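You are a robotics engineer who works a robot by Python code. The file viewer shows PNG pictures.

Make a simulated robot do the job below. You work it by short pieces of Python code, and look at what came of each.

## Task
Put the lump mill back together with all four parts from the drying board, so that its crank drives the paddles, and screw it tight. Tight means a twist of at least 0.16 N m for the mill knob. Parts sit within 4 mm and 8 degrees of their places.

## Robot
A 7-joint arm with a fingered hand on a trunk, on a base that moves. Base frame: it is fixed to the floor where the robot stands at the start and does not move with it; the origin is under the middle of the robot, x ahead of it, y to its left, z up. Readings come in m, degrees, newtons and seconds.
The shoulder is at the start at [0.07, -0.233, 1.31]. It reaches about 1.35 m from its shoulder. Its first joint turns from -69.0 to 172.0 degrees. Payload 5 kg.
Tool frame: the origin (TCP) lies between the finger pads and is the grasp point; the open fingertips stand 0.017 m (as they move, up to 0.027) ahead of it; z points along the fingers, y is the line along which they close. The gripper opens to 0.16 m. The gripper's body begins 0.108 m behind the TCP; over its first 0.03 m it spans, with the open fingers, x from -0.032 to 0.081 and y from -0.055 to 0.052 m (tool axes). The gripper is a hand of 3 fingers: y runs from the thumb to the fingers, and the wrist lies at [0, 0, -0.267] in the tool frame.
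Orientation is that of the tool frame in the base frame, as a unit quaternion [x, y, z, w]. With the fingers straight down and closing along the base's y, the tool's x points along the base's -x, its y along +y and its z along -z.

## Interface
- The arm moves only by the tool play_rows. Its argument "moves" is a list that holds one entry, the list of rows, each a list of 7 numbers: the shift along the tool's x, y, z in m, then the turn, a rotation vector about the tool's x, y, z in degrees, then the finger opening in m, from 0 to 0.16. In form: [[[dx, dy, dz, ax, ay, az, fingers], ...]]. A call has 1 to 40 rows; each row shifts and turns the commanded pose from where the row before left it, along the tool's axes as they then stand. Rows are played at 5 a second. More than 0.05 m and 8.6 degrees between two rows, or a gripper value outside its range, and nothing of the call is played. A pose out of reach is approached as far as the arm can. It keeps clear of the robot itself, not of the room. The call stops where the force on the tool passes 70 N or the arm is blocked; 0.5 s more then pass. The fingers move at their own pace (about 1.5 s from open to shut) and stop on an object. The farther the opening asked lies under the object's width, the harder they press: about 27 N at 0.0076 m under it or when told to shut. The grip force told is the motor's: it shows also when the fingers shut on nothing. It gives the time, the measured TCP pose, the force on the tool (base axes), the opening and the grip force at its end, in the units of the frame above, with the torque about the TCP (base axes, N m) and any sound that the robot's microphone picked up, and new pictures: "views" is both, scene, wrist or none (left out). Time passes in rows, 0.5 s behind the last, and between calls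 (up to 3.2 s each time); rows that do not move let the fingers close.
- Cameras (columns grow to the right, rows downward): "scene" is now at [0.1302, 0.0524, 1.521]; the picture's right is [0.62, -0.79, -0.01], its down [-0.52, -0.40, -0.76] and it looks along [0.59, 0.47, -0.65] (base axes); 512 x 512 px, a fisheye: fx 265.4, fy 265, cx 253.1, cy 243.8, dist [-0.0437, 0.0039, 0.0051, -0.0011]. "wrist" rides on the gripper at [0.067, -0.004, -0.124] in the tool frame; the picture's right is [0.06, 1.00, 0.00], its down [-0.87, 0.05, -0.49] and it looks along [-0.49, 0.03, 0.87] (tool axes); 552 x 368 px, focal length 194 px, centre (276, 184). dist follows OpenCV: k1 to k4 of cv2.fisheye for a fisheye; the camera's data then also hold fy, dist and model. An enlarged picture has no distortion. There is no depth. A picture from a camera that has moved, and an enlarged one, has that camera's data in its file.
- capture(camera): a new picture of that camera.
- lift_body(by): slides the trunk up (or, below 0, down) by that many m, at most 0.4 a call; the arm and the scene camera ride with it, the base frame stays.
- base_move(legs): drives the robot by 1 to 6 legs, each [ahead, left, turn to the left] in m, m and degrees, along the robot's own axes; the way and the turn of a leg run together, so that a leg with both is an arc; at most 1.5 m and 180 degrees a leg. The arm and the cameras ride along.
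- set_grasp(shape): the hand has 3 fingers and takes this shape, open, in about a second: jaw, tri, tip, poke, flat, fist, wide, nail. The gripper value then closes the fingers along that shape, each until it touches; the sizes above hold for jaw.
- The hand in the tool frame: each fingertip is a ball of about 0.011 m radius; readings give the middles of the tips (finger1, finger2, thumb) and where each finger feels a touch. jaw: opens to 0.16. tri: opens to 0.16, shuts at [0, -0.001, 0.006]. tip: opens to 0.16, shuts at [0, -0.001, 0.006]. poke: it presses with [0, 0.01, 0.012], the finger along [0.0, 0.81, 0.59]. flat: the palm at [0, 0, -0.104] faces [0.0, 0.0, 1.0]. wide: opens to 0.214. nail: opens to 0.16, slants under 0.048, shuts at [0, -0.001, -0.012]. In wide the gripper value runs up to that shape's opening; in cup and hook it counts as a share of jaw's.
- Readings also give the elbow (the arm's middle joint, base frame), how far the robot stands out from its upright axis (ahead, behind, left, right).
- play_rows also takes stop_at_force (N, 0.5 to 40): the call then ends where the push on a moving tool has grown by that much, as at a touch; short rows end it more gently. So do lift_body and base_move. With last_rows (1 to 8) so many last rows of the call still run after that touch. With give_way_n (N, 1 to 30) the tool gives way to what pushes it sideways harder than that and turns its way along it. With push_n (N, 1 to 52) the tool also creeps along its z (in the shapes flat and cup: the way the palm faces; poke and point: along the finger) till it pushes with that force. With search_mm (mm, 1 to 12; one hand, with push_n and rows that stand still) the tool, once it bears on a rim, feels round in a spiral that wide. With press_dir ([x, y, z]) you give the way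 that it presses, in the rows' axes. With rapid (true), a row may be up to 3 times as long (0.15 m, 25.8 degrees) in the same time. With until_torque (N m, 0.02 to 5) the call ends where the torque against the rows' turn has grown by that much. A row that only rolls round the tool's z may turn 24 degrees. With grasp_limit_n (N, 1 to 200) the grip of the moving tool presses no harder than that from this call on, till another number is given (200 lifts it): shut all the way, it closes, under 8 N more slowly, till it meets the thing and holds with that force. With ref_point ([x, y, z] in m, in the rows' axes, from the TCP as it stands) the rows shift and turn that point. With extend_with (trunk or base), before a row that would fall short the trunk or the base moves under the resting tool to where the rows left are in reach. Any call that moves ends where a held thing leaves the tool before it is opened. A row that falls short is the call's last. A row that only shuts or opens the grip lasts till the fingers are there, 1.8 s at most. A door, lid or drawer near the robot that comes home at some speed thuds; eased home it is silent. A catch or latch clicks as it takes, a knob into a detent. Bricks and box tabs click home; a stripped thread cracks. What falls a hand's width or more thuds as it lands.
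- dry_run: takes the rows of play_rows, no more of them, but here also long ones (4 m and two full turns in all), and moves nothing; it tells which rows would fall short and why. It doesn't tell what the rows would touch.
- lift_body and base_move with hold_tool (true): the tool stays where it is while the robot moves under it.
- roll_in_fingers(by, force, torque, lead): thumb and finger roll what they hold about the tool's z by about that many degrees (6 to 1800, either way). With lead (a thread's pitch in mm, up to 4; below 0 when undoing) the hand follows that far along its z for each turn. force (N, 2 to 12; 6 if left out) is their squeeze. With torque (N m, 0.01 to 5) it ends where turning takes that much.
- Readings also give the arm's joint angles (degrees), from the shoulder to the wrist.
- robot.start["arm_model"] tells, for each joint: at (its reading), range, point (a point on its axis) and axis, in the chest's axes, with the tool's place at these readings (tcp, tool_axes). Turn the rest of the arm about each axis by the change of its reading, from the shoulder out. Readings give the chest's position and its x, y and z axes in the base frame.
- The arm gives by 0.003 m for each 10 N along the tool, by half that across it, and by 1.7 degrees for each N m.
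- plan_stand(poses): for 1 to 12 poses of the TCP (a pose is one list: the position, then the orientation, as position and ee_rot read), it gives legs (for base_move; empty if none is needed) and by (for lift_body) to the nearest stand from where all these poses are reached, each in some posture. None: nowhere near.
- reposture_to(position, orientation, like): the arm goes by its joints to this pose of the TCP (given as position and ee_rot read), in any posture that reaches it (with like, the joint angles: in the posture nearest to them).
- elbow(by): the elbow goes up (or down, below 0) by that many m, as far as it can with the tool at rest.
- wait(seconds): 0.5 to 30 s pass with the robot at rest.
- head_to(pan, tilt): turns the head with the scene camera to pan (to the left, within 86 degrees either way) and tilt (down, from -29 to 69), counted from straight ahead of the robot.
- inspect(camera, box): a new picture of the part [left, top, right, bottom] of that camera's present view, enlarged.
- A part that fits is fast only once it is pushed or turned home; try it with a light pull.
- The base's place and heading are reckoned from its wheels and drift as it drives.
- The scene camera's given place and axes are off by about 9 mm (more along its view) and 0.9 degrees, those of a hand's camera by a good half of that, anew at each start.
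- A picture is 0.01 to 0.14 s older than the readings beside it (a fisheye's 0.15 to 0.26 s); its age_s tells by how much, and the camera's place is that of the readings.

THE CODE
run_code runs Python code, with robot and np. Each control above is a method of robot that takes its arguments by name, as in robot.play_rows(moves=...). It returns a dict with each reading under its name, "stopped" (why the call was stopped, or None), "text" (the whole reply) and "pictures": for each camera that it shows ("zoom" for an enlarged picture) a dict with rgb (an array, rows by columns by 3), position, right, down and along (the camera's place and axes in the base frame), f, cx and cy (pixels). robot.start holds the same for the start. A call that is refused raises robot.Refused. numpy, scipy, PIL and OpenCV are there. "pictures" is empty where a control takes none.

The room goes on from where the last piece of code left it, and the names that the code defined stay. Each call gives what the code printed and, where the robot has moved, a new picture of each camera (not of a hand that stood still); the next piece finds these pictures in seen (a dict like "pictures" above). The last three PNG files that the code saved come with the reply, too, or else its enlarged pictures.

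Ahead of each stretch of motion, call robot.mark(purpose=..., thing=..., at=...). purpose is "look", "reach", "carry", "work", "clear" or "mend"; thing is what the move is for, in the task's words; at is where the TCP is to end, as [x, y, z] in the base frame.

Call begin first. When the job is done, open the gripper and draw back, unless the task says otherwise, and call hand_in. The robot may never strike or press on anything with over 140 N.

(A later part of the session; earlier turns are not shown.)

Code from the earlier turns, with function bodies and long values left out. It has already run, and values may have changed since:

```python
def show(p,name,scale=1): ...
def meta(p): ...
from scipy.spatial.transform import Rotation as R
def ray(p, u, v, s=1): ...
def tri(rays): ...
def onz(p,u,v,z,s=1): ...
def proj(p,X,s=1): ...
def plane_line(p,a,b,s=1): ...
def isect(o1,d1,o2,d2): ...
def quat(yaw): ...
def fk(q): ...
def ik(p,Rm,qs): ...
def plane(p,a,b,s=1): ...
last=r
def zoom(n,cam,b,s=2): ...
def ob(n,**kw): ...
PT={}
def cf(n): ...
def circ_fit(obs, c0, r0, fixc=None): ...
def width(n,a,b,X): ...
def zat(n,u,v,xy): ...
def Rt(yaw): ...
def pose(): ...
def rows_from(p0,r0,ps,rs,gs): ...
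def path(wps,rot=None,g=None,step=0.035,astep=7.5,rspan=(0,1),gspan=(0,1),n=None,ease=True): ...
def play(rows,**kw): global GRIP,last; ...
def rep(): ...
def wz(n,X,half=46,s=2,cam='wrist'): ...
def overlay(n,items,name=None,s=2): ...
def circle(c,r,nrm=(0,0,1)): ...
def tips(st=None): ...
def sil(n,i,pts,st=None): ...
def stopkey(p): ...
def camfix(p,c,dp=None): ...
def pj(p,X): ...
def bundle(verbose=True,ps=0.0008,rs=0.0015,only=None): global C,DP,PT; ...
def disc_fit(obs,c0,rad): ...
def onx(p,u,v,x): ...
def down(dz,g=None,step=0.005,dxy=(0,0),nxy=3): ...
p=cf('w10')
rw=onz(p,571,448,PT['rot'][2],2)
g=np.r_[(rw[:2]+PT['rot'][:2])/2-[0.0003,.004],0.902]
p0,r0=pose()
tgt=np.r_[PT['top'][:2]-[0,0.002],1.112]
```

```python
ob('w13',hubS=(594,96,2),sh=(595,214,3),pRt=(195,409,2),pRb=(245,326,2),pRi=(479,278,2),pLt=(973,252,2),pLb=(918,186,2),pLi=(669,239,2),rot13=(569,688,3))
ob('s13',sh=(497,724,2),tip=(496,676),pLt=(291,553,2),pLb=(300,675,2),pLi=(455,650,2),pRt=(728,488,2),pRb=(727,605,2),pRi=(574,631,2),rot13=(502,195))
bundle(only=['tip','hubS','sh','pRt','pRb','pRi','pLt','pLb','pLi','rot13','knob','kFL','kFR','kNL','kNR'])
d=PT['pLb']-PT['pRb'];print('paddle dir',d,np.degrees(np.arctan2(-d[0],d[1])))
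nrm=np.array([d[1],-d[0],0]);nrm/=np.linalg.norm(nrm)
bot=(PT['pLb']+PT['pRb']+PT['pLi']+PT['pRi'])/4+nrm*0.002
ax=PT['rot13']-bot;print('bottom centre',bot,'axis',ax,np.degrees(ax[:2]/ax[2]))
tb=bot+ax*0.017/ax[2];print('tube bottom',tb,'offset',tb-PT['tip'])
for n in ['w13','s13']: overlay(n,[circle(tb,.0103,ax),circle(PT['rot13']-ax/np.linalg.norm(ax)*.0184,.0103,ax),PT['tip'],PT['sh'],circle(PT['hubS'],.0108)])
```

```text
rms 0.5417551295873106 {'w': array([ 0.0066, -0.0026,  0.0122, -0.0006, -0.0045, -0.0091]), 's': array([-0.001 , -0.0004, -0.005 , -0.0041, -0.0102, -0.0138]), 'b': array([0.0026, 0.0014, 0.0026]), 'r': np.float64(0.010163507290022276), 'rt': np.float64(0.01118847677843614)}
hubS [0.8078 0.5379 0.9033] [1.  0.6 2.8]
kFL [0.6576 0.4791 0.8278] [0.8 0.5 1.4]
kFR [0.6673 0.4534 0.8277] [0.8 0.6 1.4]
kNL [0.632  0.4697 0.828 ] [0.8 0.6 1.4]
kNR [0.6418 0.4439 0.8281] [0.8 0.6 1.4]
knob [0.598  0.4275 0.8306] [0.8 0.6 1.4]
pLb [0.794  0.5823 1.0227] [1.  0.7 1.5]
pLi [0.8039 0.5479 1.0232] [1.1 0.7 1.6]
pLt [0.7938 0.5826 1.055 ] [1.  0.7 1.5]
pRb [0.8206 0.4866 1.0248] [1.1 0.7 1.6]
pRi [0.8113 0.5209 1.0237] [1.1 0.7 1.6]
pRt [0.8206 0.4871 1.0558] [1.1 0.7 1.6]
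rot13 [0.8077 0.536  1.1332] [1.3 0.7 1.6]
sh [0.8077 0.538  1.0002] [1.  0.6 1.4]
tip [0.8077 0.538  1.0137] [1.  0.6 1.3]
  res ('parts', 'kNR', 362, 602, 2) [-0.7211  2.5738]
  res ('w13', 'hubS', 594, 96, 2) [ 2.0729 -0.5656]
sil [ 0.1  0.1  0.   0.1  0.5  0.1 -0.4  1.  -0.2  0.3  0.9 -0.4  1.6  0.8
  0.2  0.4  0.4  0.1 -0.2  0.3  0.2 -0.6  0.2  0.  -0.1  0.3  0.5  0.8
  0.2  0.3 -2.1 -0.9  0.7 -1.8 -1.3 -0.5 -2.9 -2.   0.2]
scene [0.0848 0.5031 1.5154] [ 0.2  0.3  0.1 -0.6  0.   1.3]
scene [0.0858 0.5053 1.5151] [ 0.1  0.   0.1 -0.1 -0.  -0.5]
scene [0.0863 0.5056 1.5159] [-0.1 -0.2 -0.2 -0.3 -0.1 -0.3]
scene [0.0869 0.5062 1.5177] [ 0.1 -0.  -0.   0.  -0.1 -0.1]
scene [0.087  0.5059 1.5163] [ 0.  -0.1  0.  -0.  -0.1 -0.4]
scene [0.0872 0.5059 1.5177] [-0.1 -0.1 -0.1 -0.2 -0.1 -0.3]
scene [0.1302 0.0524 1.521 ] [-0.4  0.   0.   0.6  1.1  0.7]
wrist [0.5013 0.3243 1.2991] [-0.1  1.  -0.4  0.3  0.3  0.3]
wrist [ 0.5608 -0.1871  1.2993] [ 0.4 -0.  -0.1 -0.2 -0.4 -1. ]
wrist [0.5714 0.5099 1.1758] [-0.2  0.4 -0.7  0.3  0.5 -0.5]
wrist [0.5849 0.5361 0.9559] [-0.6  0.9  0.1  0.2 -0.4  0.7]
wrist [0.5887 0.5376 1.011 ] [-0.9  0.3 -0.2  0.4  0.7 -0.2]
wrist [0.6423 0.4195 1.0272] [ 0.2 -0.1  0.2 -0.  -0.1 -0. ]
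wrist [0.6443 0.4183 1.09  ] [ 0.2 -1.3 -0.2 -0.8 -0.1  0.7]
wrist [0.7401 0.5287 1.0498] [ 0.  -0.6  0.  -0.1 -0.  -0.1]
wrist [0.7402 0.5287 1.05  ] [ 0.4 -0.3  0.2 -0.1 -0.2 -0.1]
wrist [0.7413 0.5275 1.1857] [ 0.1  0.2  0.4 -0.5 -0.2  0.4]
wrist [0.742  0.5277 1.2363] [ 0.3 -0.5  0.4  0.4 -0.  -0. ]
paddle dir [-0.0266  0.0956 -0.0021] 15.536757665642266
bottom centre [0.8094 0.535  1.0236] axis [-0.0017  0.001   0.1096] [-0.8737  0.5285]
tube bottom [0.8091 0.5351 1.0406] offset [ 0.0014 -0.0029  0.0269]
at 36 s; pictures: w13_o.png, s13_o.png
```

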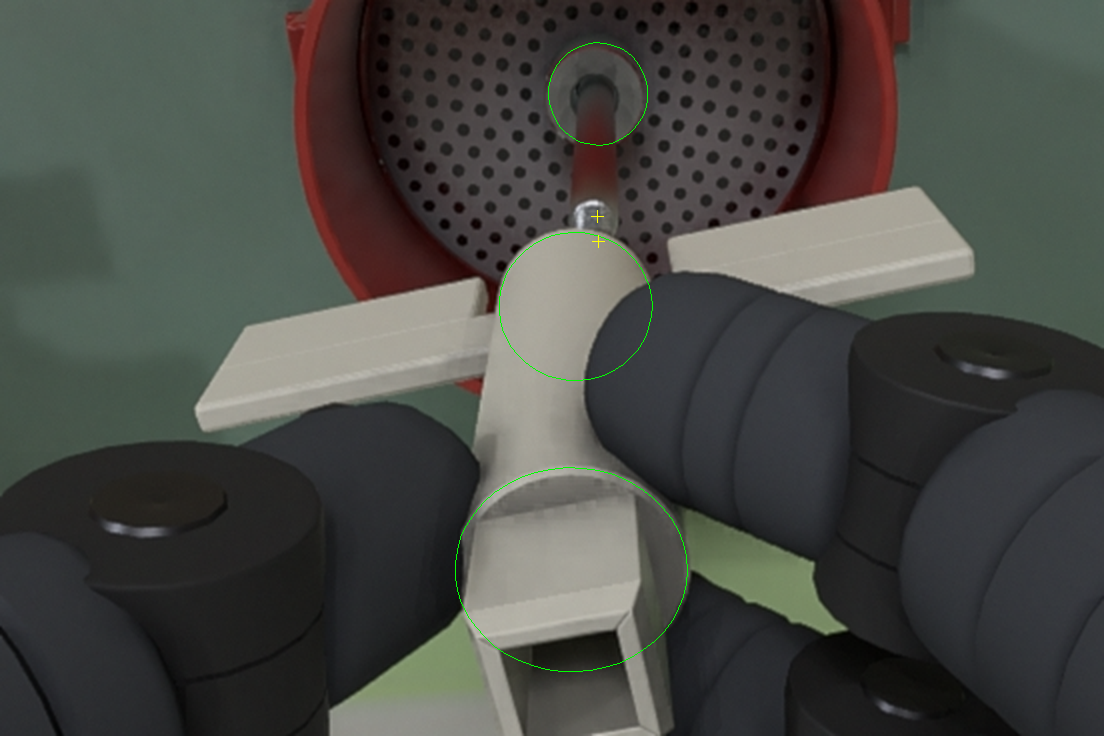

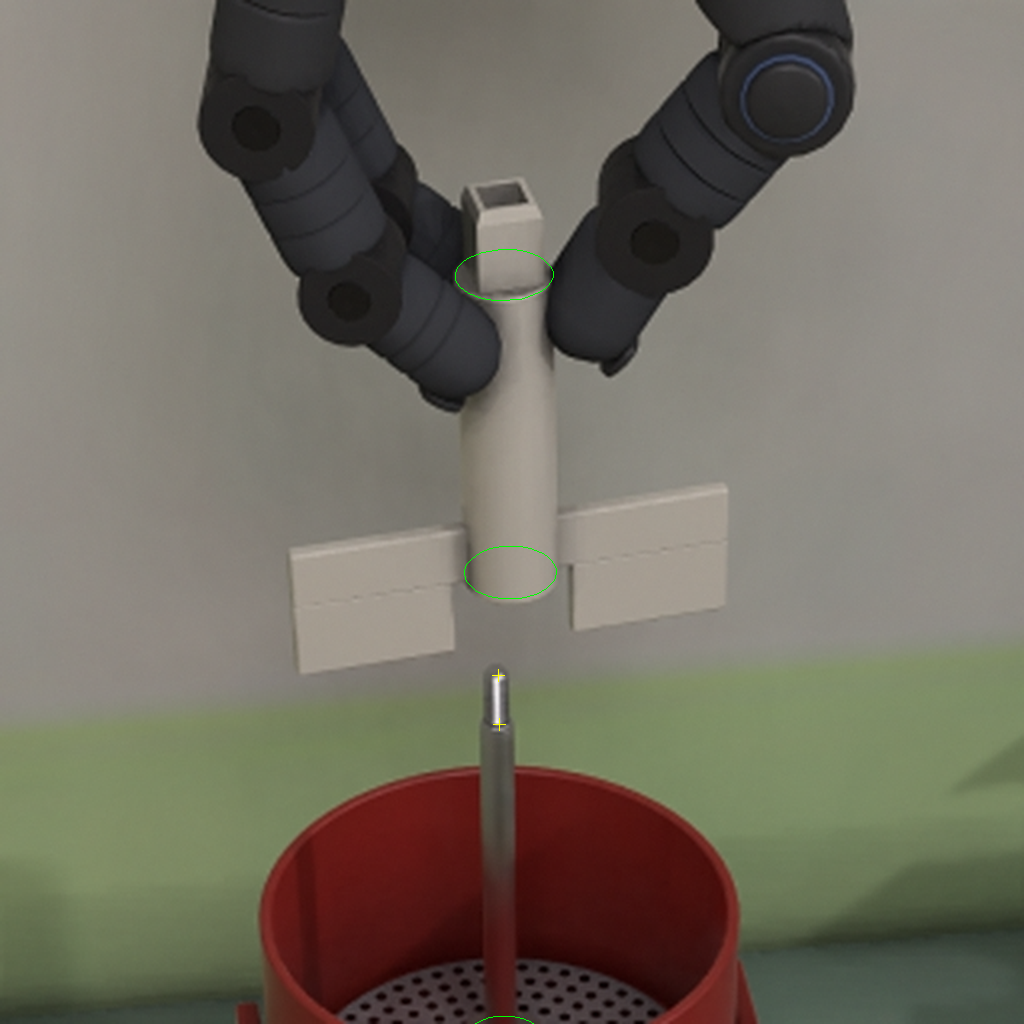

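```python
p0,r0=pose()
dR=R.from_euler('xy',[0.8,0.7],degrees=True)
shift=np.array([-0.0013,0.0031,0])
n=29;ps=[];rs=[]
for i in range(n):
    f=min(1,(i+1)/3);Ri=R.from_rotvec(dR.as_rotvec()*f)
    dz=0.003*min(i+1,3)+0.005*max(0,i-2)
    ps.append(tb+shift*f-[0,0,dz]+Ri.apply(p0-tb));rs.append(Ri*r0)
print(ps[-1])
play(rows_from(p0,r0,ps,rs,[0]*n),stop_at_force=4)
wz('w14',np.array(last['position'])+[0,0,-.02],70)
wz('s14',np.array(last['position'])+[0,0,-.02],30,cam='scene')
```

```text
[0.8095 0.5357 0.9723]
clock: 38.5
position: [0.8077, 0.5364, 1.0737]
ee_rot: [-0.001, 1.0, 0.009, -0.007]
force: [-0.6, -0.2, 0.0]
wrist_torque: [0.02, 0.0, 0.0]
grip_width: 0.01
grip_force: 13.9
fingertips: [[0.0155, 0.0131, 0.0062], [-0.015, 0.0113, 0.0068], [0.0005, -0.016, 0.0042]]
touch: [[0.0102, 0.0078, 0.005], [-0.0092, 0.0068, 0.0056], [-0.0011, -0.0072, 0.0043]]
joint angles: [116.2, 9.7, -120.3, 80.1, -68.4, 30.4, 69.8]
joints allow a turn about the tool's z of: [110.0, -260.0]
chest position: [-0.0553, 0.5054, 1.3091]
stopped in row 11: the force on the tool changed by as much as was asked; the commanded pose now lies on the row's line, as far along as the tool got
w14 {'position': array([0.7417, 0.5283, 1.1993]), 'right': array([-0.0611,  0.9979,  0.0185]), 'down': array([0.8762, 0.0448, 0.4798]), 'along': array([ 0.4779,  0.0455, -0.8772]), 'f': 508.8, 'cx': 291.8, 'cy': 218.2, 'age_s': 0.051, 'tcp': [0.8077, 0.5364, 1.0737], 'rot': [-0.001, 1.0, 0.009, -0.007], 'cam': 'wrist'}
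s14 {'position': array([0.0867, 0.5059, 1.5148]), 'right': array([ 0.0074, -1.    , -0.002 ]), 'down': array([-0.6985, -0.0037, -0.7156]), 'along': array([ 0.7156,  0.0067, -0.6985]), 'f': 1910.0, 'cx': 286.7, 'cy': 665.9, 'age_s': 0.23, 'tcp': [0.8077, 0.5364, 1.0737], 'rot': [-0.001, 1.0, 0.009, -0.007], 'cam': 'scene'}
at 38 s; pictures: scene, wrist, w14.png, s14.png
```

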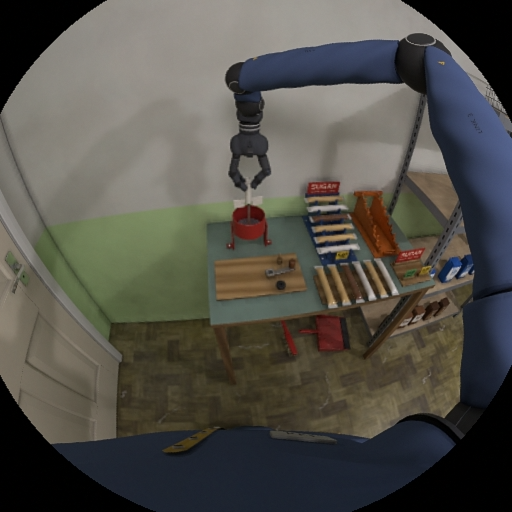

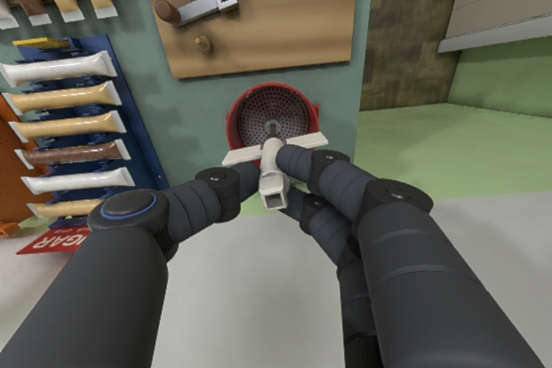

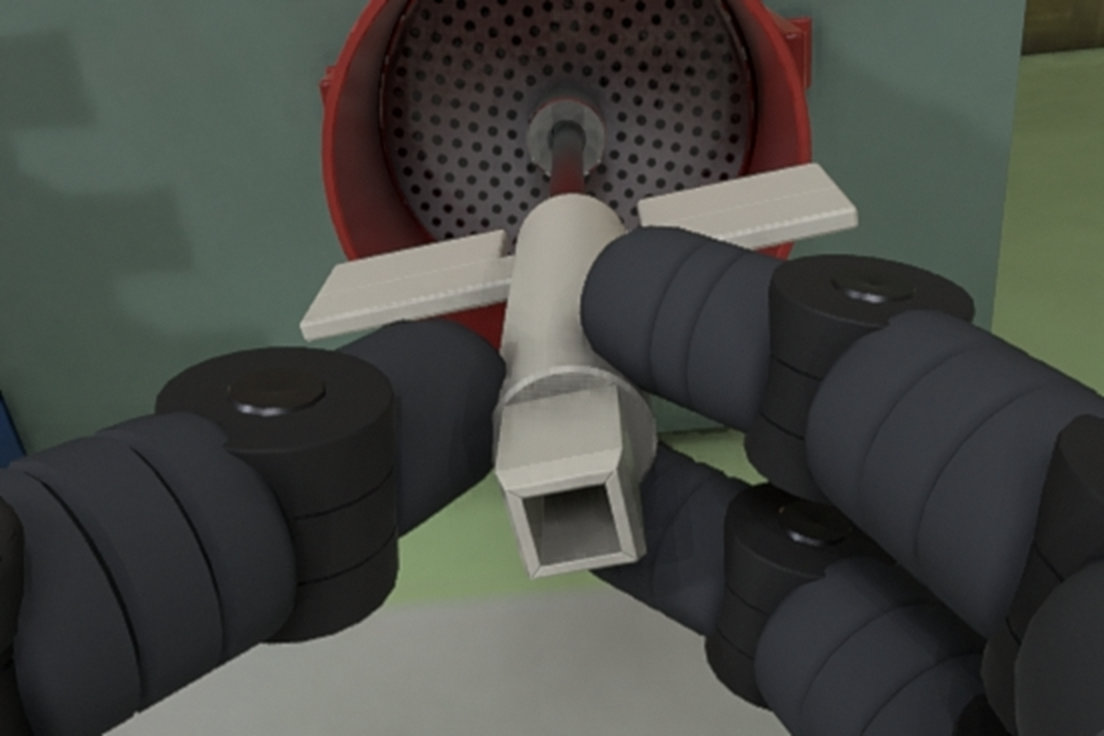

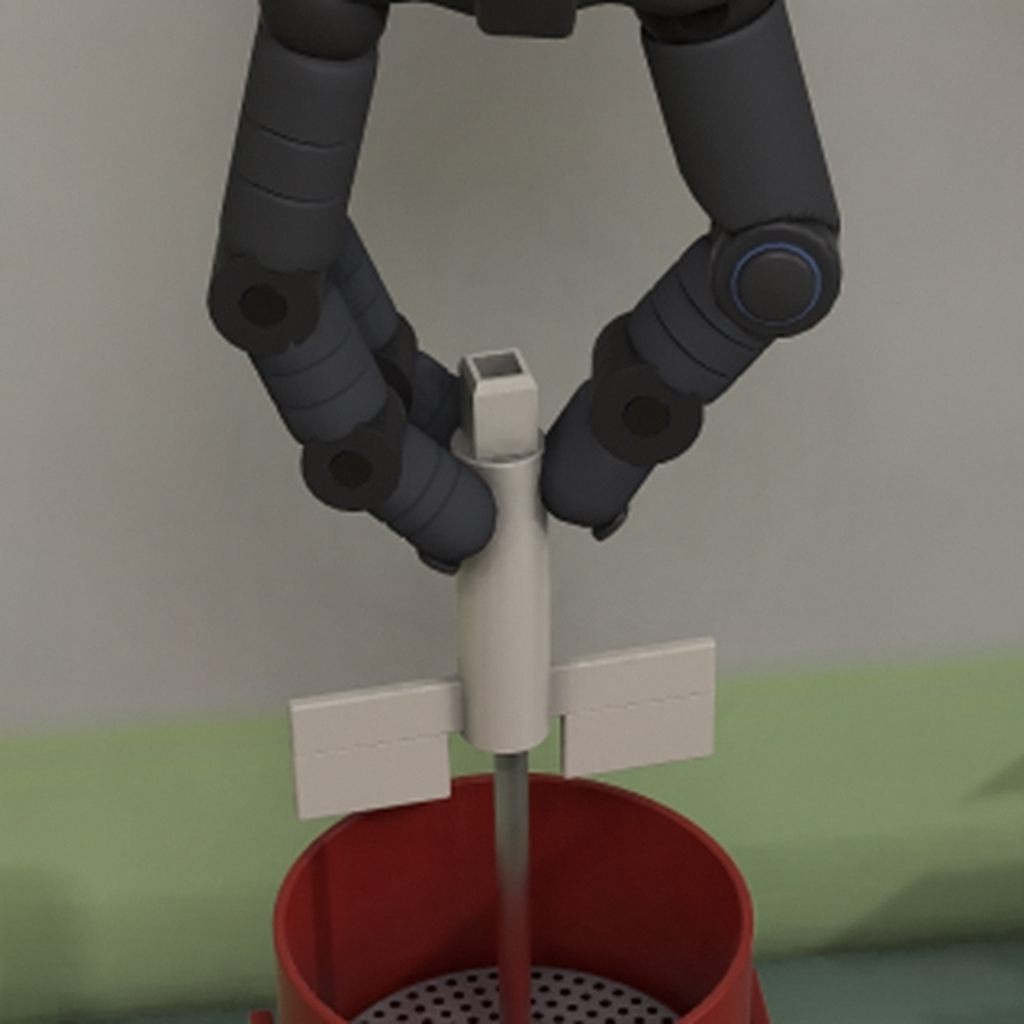

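```python
ob('w14',hubS=(566,137,2),qRt=(300,326,2),qRb=(336,265,2),qRi=(503,229,2),qLt=(857,210,2),qLb=(816,163,2),qLi=(638,202,2),rot14=(573,527,3))
ob('s14',qLt=(290,705,2),qLb=(300,821,2),qLi=(450,797,2),qRt=(715,642,2),qRb=(714,754,2),qRi=(565,779,2),rot14=(497,364))
zz=wz('s14b',[.808,.538,.86],30,cam='scene')
print([proj(cf('s14b'),PT[k],2) for k in ['scrL','scrR']])
import io,contextlib
with contextlib.redirect_stdout(io.StringIO()) as f: bundle(only=['tip','hubS','rot14'])
print('\n'.join(l for l in f.getvalue().split('\n') if not l.startswith(('scene','wrist',' ','sil')) or 'res' in l))
d=PT['qLb']-PT['qRb'];print('paddle dir',d,np.degrees(np.arctan2(-d[0],d[1])))
nrm=np.array([d[1],-d[0],0]);nrm/=np.linalg.norm(nrm)
bot=(PT['qLb']+PT['qRb']+PT['qLi']+PT['qRi'])/4+nrm*0.002
ax=PT['rot14']-bot;print('bottom centre',bot,'axis',ax,np.degrees(ax[:2]/ax[2]))
tb=bot+ax*0.017/ax[2];print('tube bottom',tb,'offset',tb-PT['sh'])
for n in ['w14','s14']: overlay(n,[circle(tb,.0103,ax),circle(PT['rot14']-ax/np.linalg.norm(ax)*.0184,.0103,ax),np.array([PT['sh'],PT['hubS']]),circle(PT['hubS'],.0108),circle(np.r_[PT['sh'][:2],.9457],.0582)])
```

```text
s14b {'position': array([0.0867, 0.5059, 1.5148]), 'right': array([ 0.0074, -1.    , -0.002 ]), 'down': array([-0.6985, -0.0037, -0.7156]), 'along': array([ 0.7156,  0.0067, -0.6985]), 'f': 1910.0, 'cx': 286.2, 'cy': 335.5, 'age_s': 0.23, 'tcp': [0.8077, 0.5364, 1.0737], 'rot': [-0.001, 1.0, 0.009, -0.007], 'cam': 'scene'}
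[array([232.29  , 689.7991]), array([803.5276, 634.1002])]
rms 0.524900283058198 {'w': array([ 0.0066, -0.0026,  0.0123, -0.0007, -0.0046, -0.0091]), 's': array([-0.0008, -0.0005, -0.0048, -0.0041, -0.0103, -0.0134]), 'b': array([0.0026, 0.0014, 0.0028]), 'r': np.float64(0.010153060569789632), 'rt': np.float64(0.011199198786058245)}
hubS [0.8076 0.5379 0.903 ] [1.  0.6 2.7]
rot14 [0.8067 0.5398 1.0955] [1.6 0.8 2.1]
tip [0.8076 0.538  1.0137] [1.  0.6 1.3]
  res ('parts', 'kNR', 362, 602, 2) [-0.7155  2.5842]
  res ('w13', 'hubS', 594, 96, 2) [ 2.0814 -0.6769]

paddle dir [-0.0269  0.0952 -0.0008] 15.803368709221576
bottom centre [0.8066 0.5395 0.9862] axis [0.0001 0.0003 0.1093] [0.0726 0.166 ]
tube bottom [0.8066 0.5395 1.0032] offset [-0.001   0.0016  0.0029]
at 38 s; pictures: s14b.png, w14_o.png, s14_o.png
```

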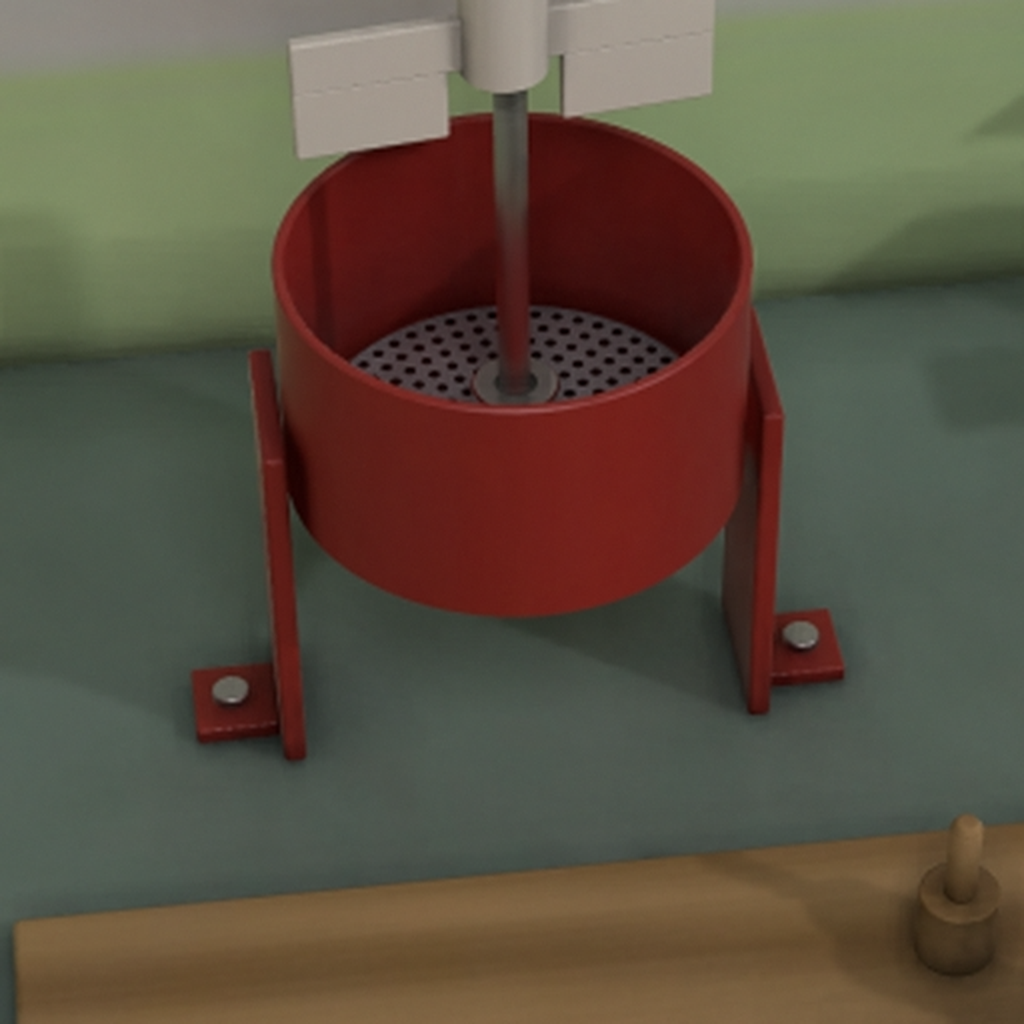

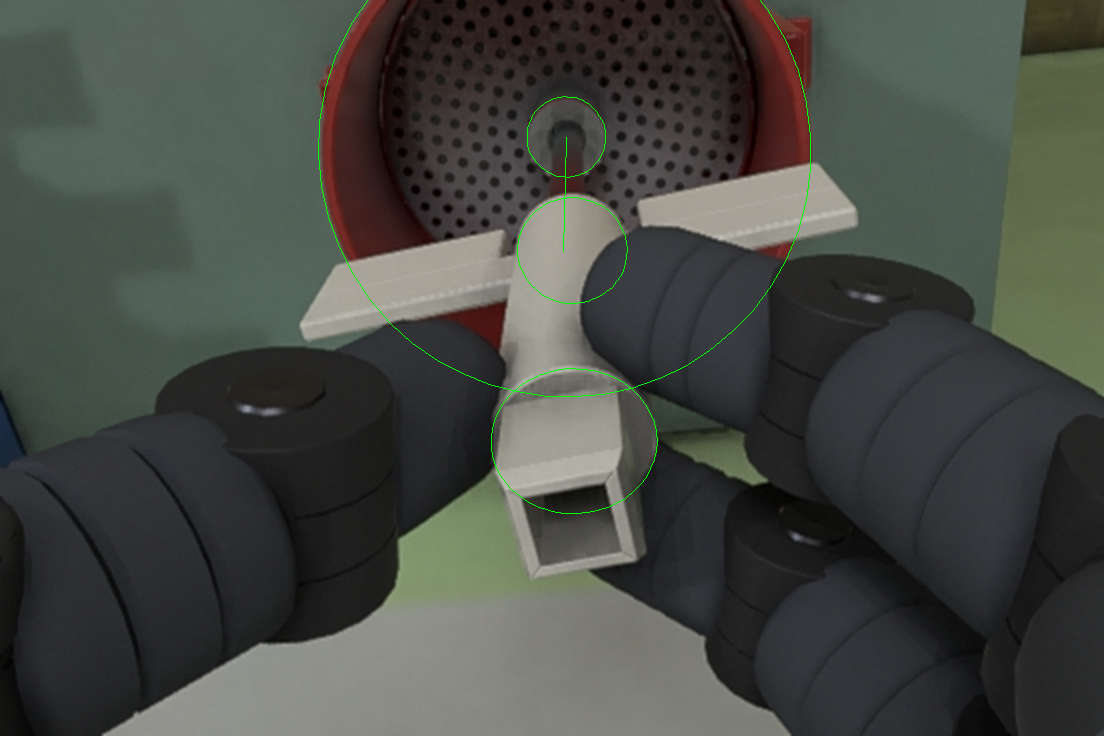

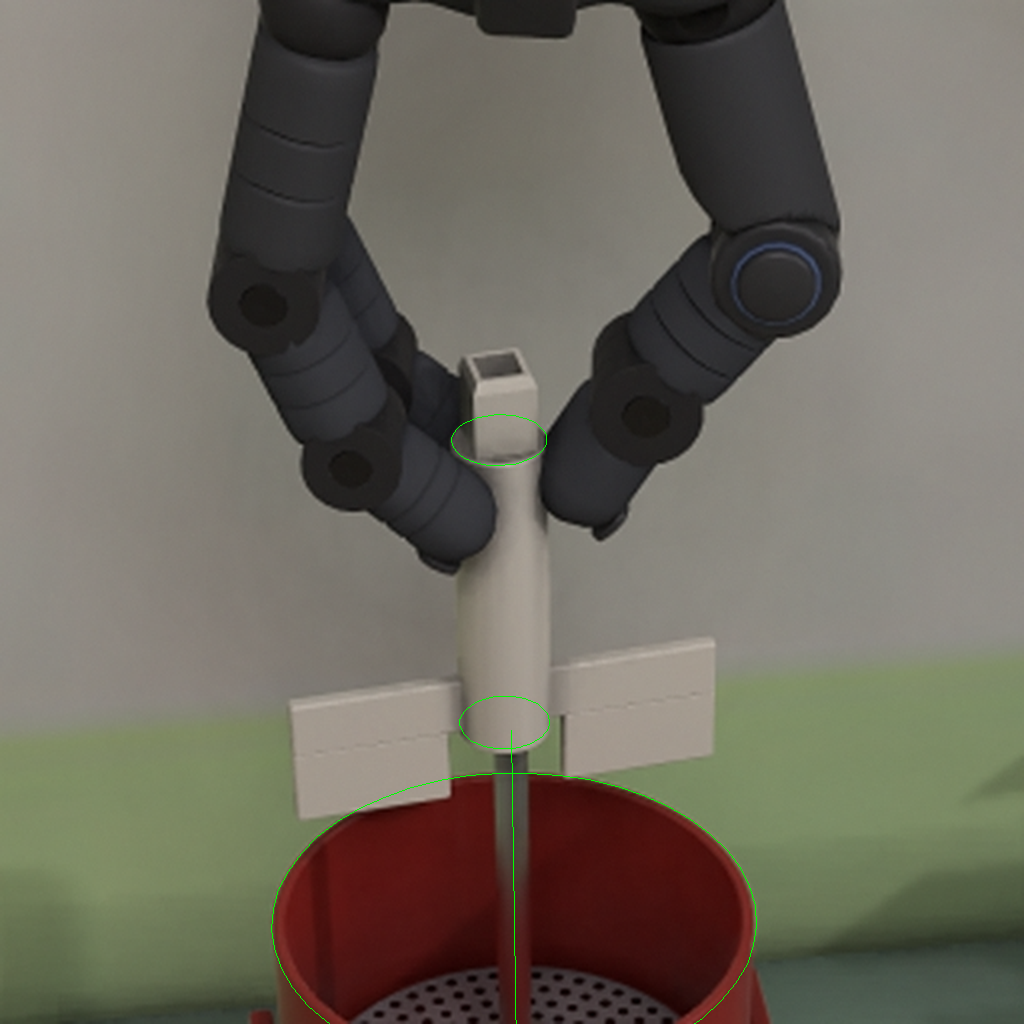

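```python
ob('s14b',scrL=(230,688),scrR=(801,633),hubS=(516,384,2))
p0,r0=pose()
sh=np.array([0.0009,-0.0013,0])
ps=[p0+sh,p0+sh-[0,0,.002]]+[p0+sh-[0,0,.002+.005*(i+1)] for i in range(21)]
play(rows_from(p0,r0,ps,[r0]*len(ps),[0]*len(ps)),stop_at_force=5)
wz('w15',np.array(last['position'])+[0,0,-.02],70)
wz('s15',np.array(last['position'])+[0,0,-.02],30,cam='scene')
```

```text
clock: 39.8
position: [0.809, 0.5355, 1.0722]
ee_rot: [-0.001, 1.0, 0.009, -0.007]
force: [0.1, -0.4, -0.9]
wrist_torque: [0.0, -0.02, 0.0]
grip_width: 0.01
grip_force: 13.8
fingertips: [[0.0155, 0.0131, 0.0062], [-0.015, 0.0113, 0.0068], [0.0005, -0.016, 0.0042]]
touch: [[0.0096, 0.0078, 0.006], [-0.0094, 0.0075, 0.0056], [-0.0011, -0.0065, 0.0036]]
joint angles: [116.0, 9.7, -120.3, 79.9, -68.5, 30.3, 69.6]
joints allow a turn about the tool's z of: [110.0, -260.0]
chest position: [-0.0542, 0.5051, 1.3092]
stopped in row 4: the force on the tool changed by as much as was asked; the commanded pose now lies on the row's line, as far along as the tool got
w15 {'position': array([0.7438, 0.5274, 1.1983]), 'right': array([-0.0604,  0.998 ,  0.0176]), 'down': array([0.8763, 0.0445, 0.4798]), 'along': array([ 0.4781,  0.0444, -0.8772]), 'f': 508.8, 'cx': 291.8, 'cy': 220.8, 'age_s': 0.051, 'tcp': [0.809, 0.5355, 1.0722], 'rot': [-0.001, 1.0, 0.009, -0.007], 'cam': 'wrist'}
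s15 {'position': array([0.0875, 0.5059, 1.5146]), 'right': array([ 0.0074, -1.    , -0.002 ]), 'down': array([-0.6988, -0.0037, -0.7153]), 'along': array([ 0.7153,  0.0067, -0.6988]), 'f': 1910.0, 'cx': 286.7, 'cy': 665.9, 'age_s': 0.23, 'tcp': [0.809, 0.5355, 1.0722], 'rot': [-0.001, 1.0, 0.009, -0.007], 'cam': 'scene'}
at 40 s; pictures: scene, wrist, w15.png, s15.png
```

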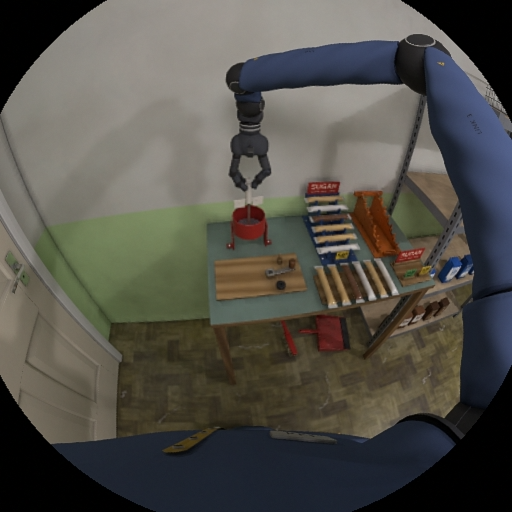

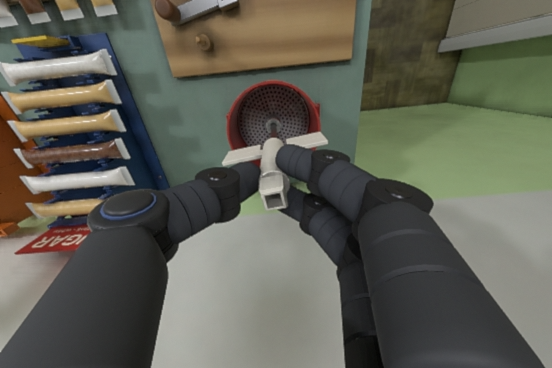

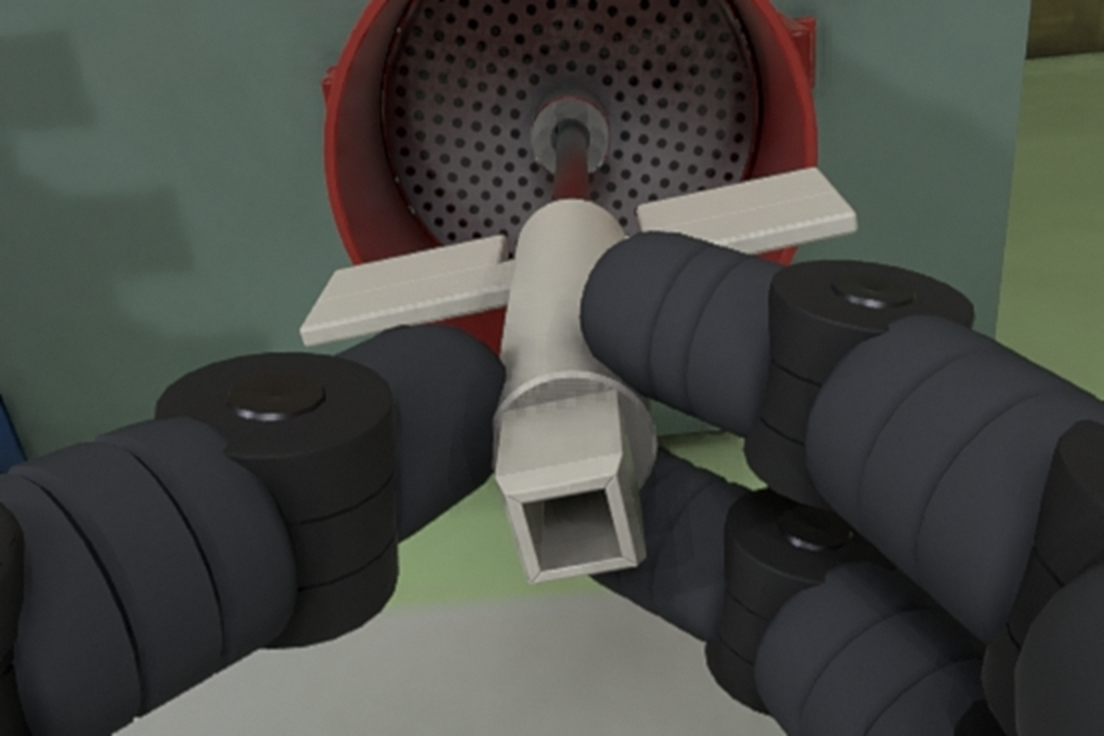

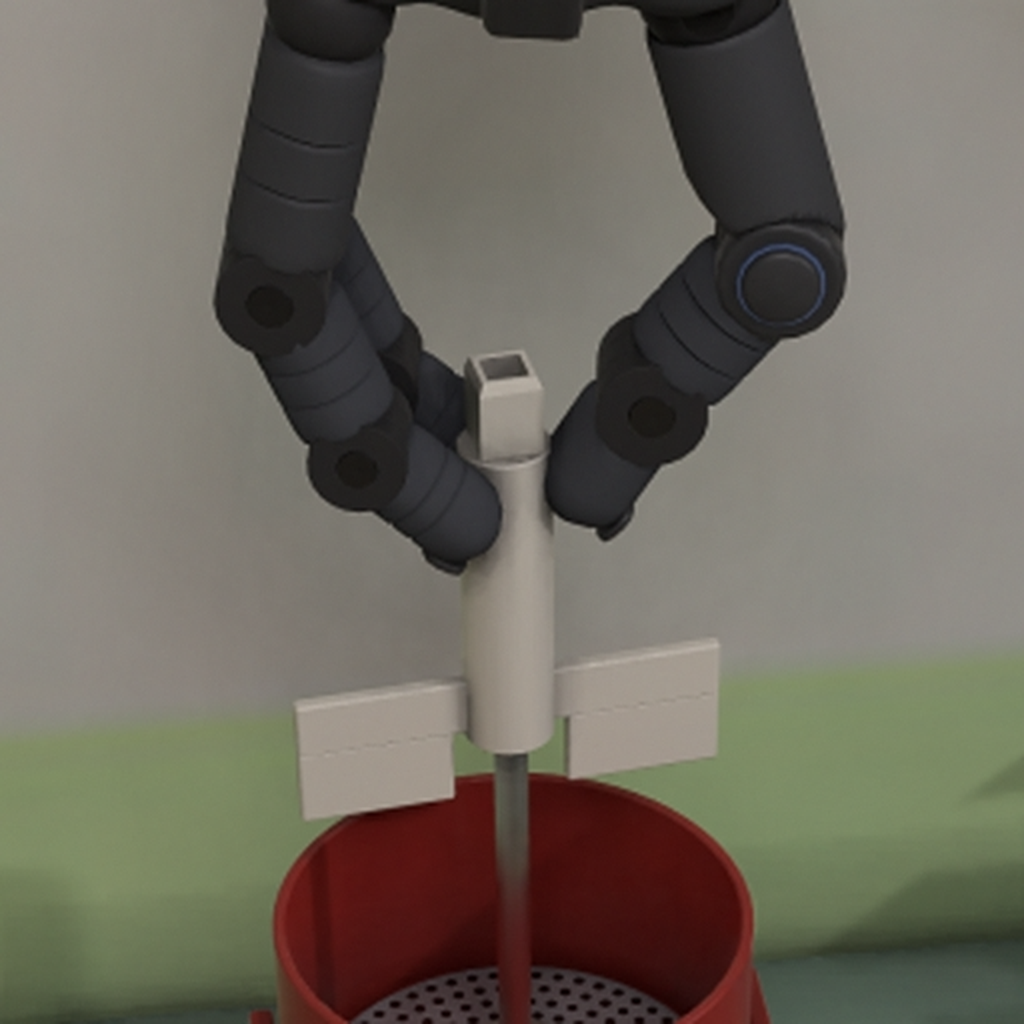

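```python
zoom('w15b','wrist',[227,77,323,141])
zoom('w15c','wrist',[227,100,323,164])
print(proj(cf('w15b'),PT['hubS'],2))
zoom('s15b','scene',[228,192,270,234])
```

```text
w15b {'position': array([0.7438, 0.5274, 1.1983]), 'right': array([-0.0604,  0.998 ,  0.0176]), 'down': array([0.8763, 0.0445, 0.4798]), 'along': array([ 0.4781,  0.0444, -0.8772]), 'f': 1113.0, 'cx': 281.8, 'cy': 615.2, 'age_s': 0.051, 'tcp': [0.809, 0.5355, 1.0722], 'rot': [-0.001, 1.0, 0.009, -0.007], 'cam': 'wrist'}
w15c {'position': array([0.7438, 0.5274, 1.1983]), 'right': array([-0.0604,  0.998 ,  0.0176]), 'down': array([0.8763, 0.0445, 0.4798]), 'along': array([ 0.4781,  0.0444, -0.8772]), 'f': 1113.0, 'cx': 281.8, 'cy': 483.0, 'age_s': 0.051, 'tcp': [0.809, 0.5355, 1.0722], 'rot': [-0.001, 1.0, 0.009, -0.007], 'cam': 'wrist'}
[538.3288 566.1757]
s15b {'position': array([0.0875, 0.5059, 1.5146]), 'right': array([ 0.0074, -1.    , -0.002 ]), 'down': array([-0.6988, -0.0037, -0.7153]), 'along': array([ 0.7153,  0.0067, -0.6988]), 'f': 1910.0, 'cx': 285.7, 'cy': 480.9, 'age_s': 0.23, 'tcp': [0.809, 0.5355, 1.0722], 'rot': [-0.001, 1.0, 0.009, -0.007], 'cam': 'scene'}
at 40 s; pictures: w15b.png, w15c.png, s15b.png
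```

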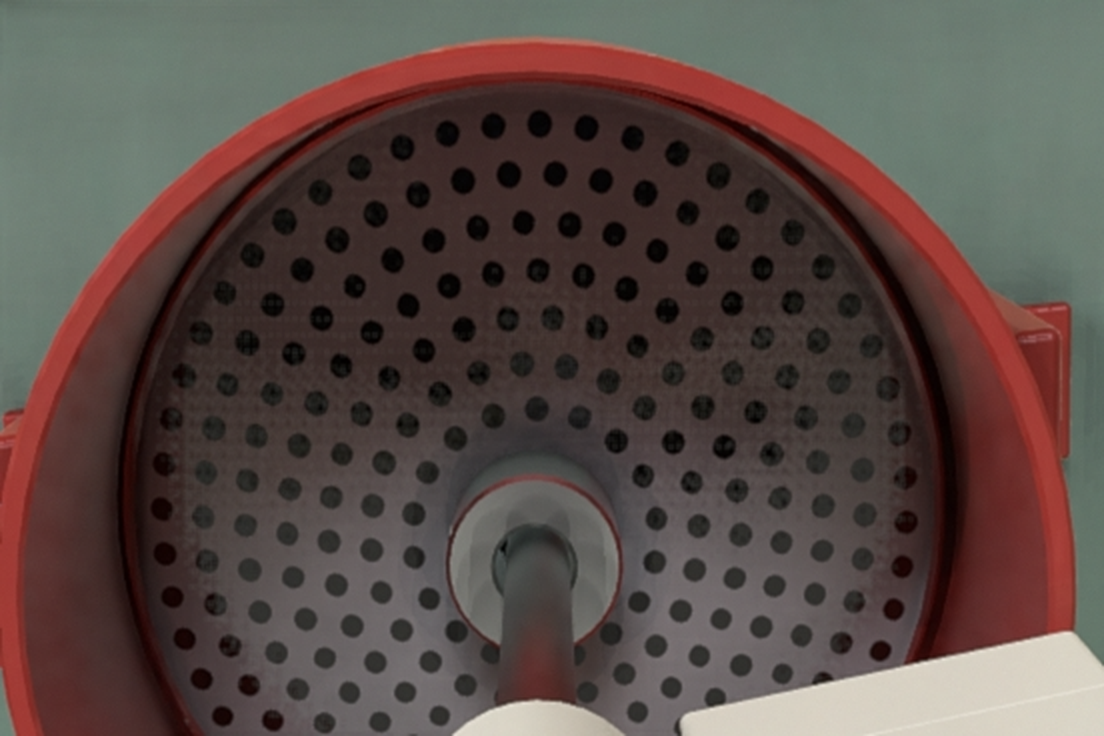

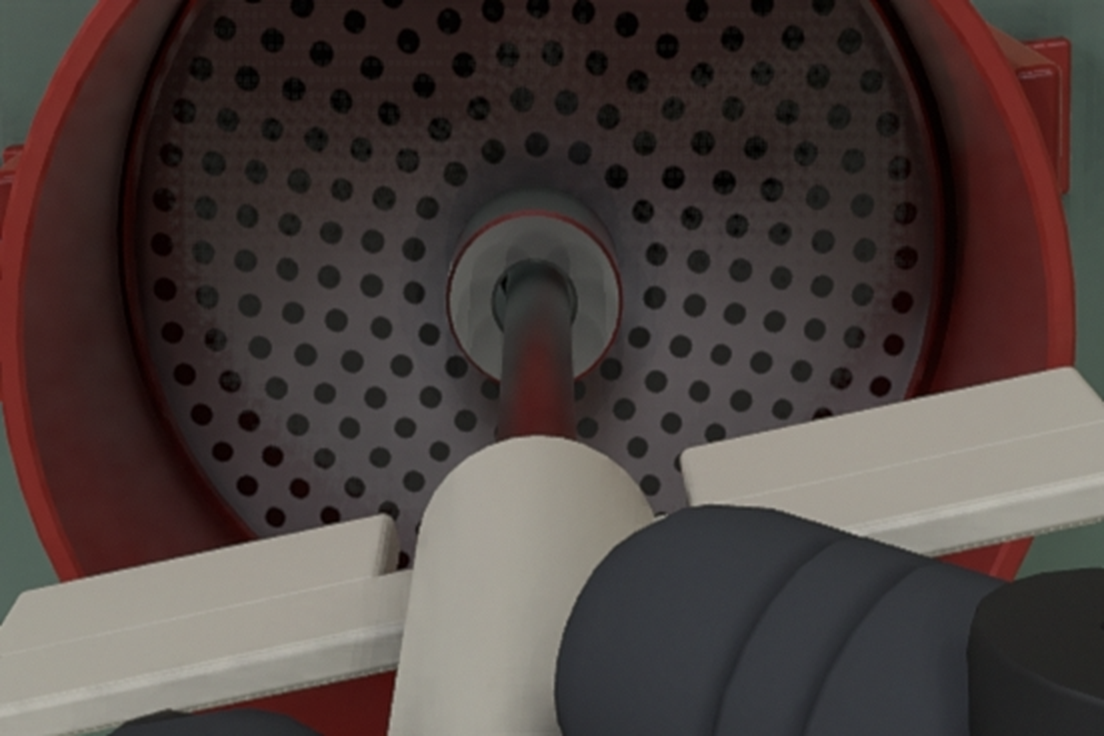

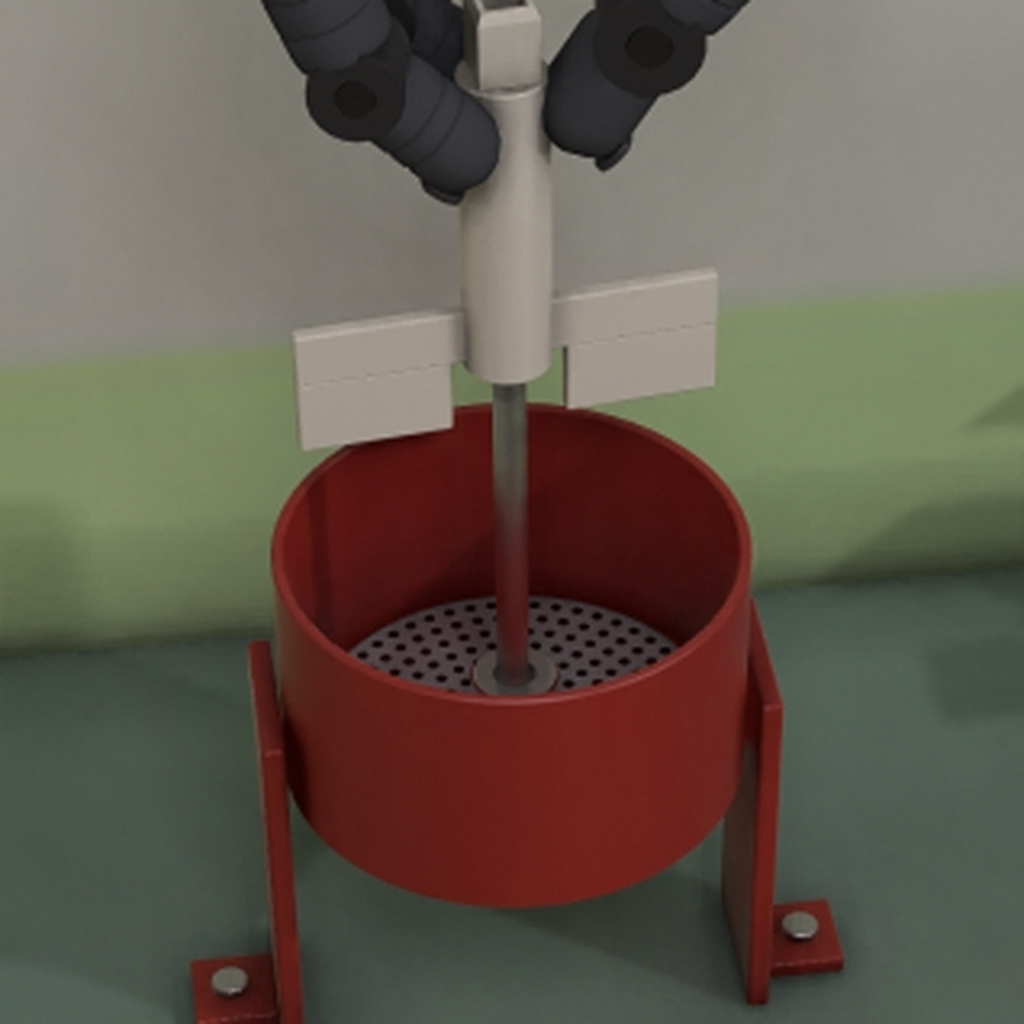

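```python
ob('w15b',hubP=(537,564,2));ob('s15b',hubP=(513,675,2),scrL=(229,980),scrR=(800,924))
ob('w15c',edge=(537,436,2));ob('s15b',edge=(510,383,1.5))
PT['hubP']=PT['hubS'].copy();VERT=[['tip','sh','top','hubP']]
def qb(only):
    with contextlib.redirect_stdout(io.StringIO()) as f: bundle(only=only)
    print('\n'.join(l for l in f.getvalue().split('\n') if not l.startswith(('scene','wrist',' ','sil')) or 'res' in l))
qb(['sh','hubP','hubS','edge'])
print('tube r', width('s15b',(466,360),(553,360),[0,0,1.001])/2)
print(PT['edge']-PT['sh'])
overlay('w15c',[circle(np.r_[PT['sh'][:2],PT['edge'][2]],.0102),circle(PT['hubP'],.004),circle(PT['sh'],.004),circle(np.r_[PT['sh'][:2],.9457],.0575)])
```

```text
rms 0.5057308655618773 {'w': array([ 0.0066, -0.0025,  0.0123, -0.001 , -0.0046, -0.0098]), 's': array([-0.0006, -0.0003, -0.0049, -0.004 , -0.0104, -0.014 ]), 'b': array([0.0029, 0.0014, 0.0032]), 'r': np.float64(0.010166032165297371), 'rt': np.float64(0.011174853872393913)}
edge [0.7984 0.5375 1.0001] [1.  0.6 1.5]
hubP [0.8074 0.538  0.9052] [0.9 0.6 1.6]
hubS [0.8074 0.5373 0.9051] [1.1 0.7 1.7]
sh [0.8074 0.538  1.0005] [0.9 0.6 1.3]
  res ('parts', 'kNR', 362, 602, 2) [-0.708   2.6063]

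tube r 0.009993874553492996
[-0.009  -0.0004 -0.0004]
at 40 s; pictures: w15c_o.png
```

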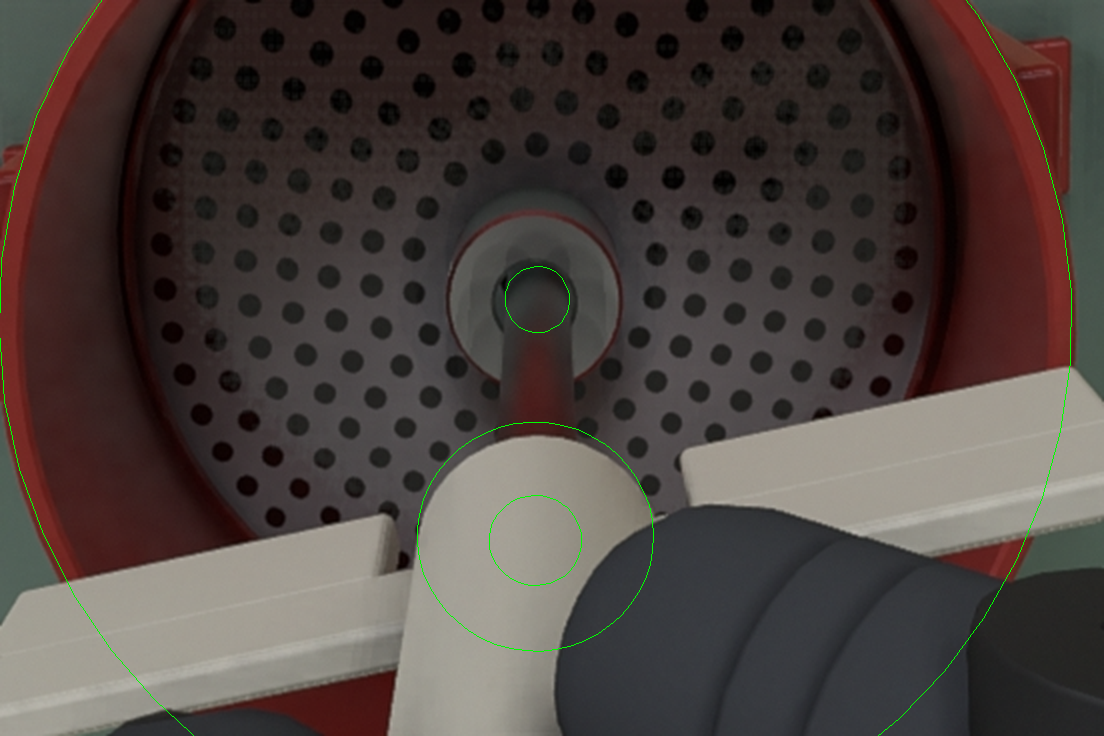

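```python
p0,r0=pose()
sh=np.array([-0.0010,0.0001,0])
ps=[p0+sh+[0,0,.0003],p0+sh-[0,0,.001],p0+sh-[0,0,.003]]+[p0+sh-[0,0,.003+.005*(i+1)] for i in range(20)]
play(rows_from(p0,r0,ps,[r0]*len(ps),[0]*len(ps)),stop_at_force=5)
wz('w16',np.array(last['position'])+[0,0,-.02],70)
wz('s16',np.array(last['position'])+[0,0,-.02],30,cam='scene')
```

```text
clock: 44.9
position: [0.8084, 0.5348, 0.9784]
ee_rot: [-0.001, 1.0, 0.009, -0.007]
force: [0.5, 0.0, 1.1]
wrist_torque: [0.01, 0.0, 0.01]
grip_width: 0.0088
grip_force: 13.7
fingertips: [[0.0155, 0.0131, 0.0062], [-0.015, 0.0113, 0.0068], [0.0005, -0.016, 0.0042]]
touch: [[0.009, 0.0079, 0.0059], [-0.0078, 0.0073, 0.0065], [-0.0007, -0.0066, 0.0035]]
joint angles: [109.7, 9.9, -121.1, 80.3, -65.1, 24.3, 70.9]
joints allow a turn about the tool's z of: [110.0, -260.0]
chest position: [-0.0544, 0.5051, 1.3092]
stopped in row 23: the force on the tool changed by as much as was asked; the commanded pose now lies on the row's line, as far along as the tool got
w16 {'position': array([0.7441, 0.5289, 1.1037]), 'right': array([-0.0623,  0.9978,  0.0198]), 'down': array([0.8745, 0.045 , 0.4829]), 'along': array([ 0.481 ,  0.0474, -0.8754]), 'f': 508.8, 'cx': 302.3, 'cy': 226.1, 'age_s': 0.033, 'tcp': [0.8084, 0.5348, 0.9784], 'rot': [-0.001, 1.0, 0.009, -0.007], 'cam': 'wrist'}
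s16 {'position': array([0.0872, 0.506 , 1.5147]), 'right': array([ 0.0074, -1.    , -0.002 ]), 'down': array([-0.6986, -0.0038, -0.7155]), 'along': array([ 0.7154,  0.0067, -0.6987]), 'f': 1910.0, 'cx': 286.2, 'cy': 491.0, 'age_s': 0.212, 'tcp': [0.8084, 0.5348, 0.9784], 'rot': [-0.001, 1.0, 0.009, -0.007], 'cam': 'scene'}
at 45 s; pictures: scene, wrist, w16.png, s16.png
```

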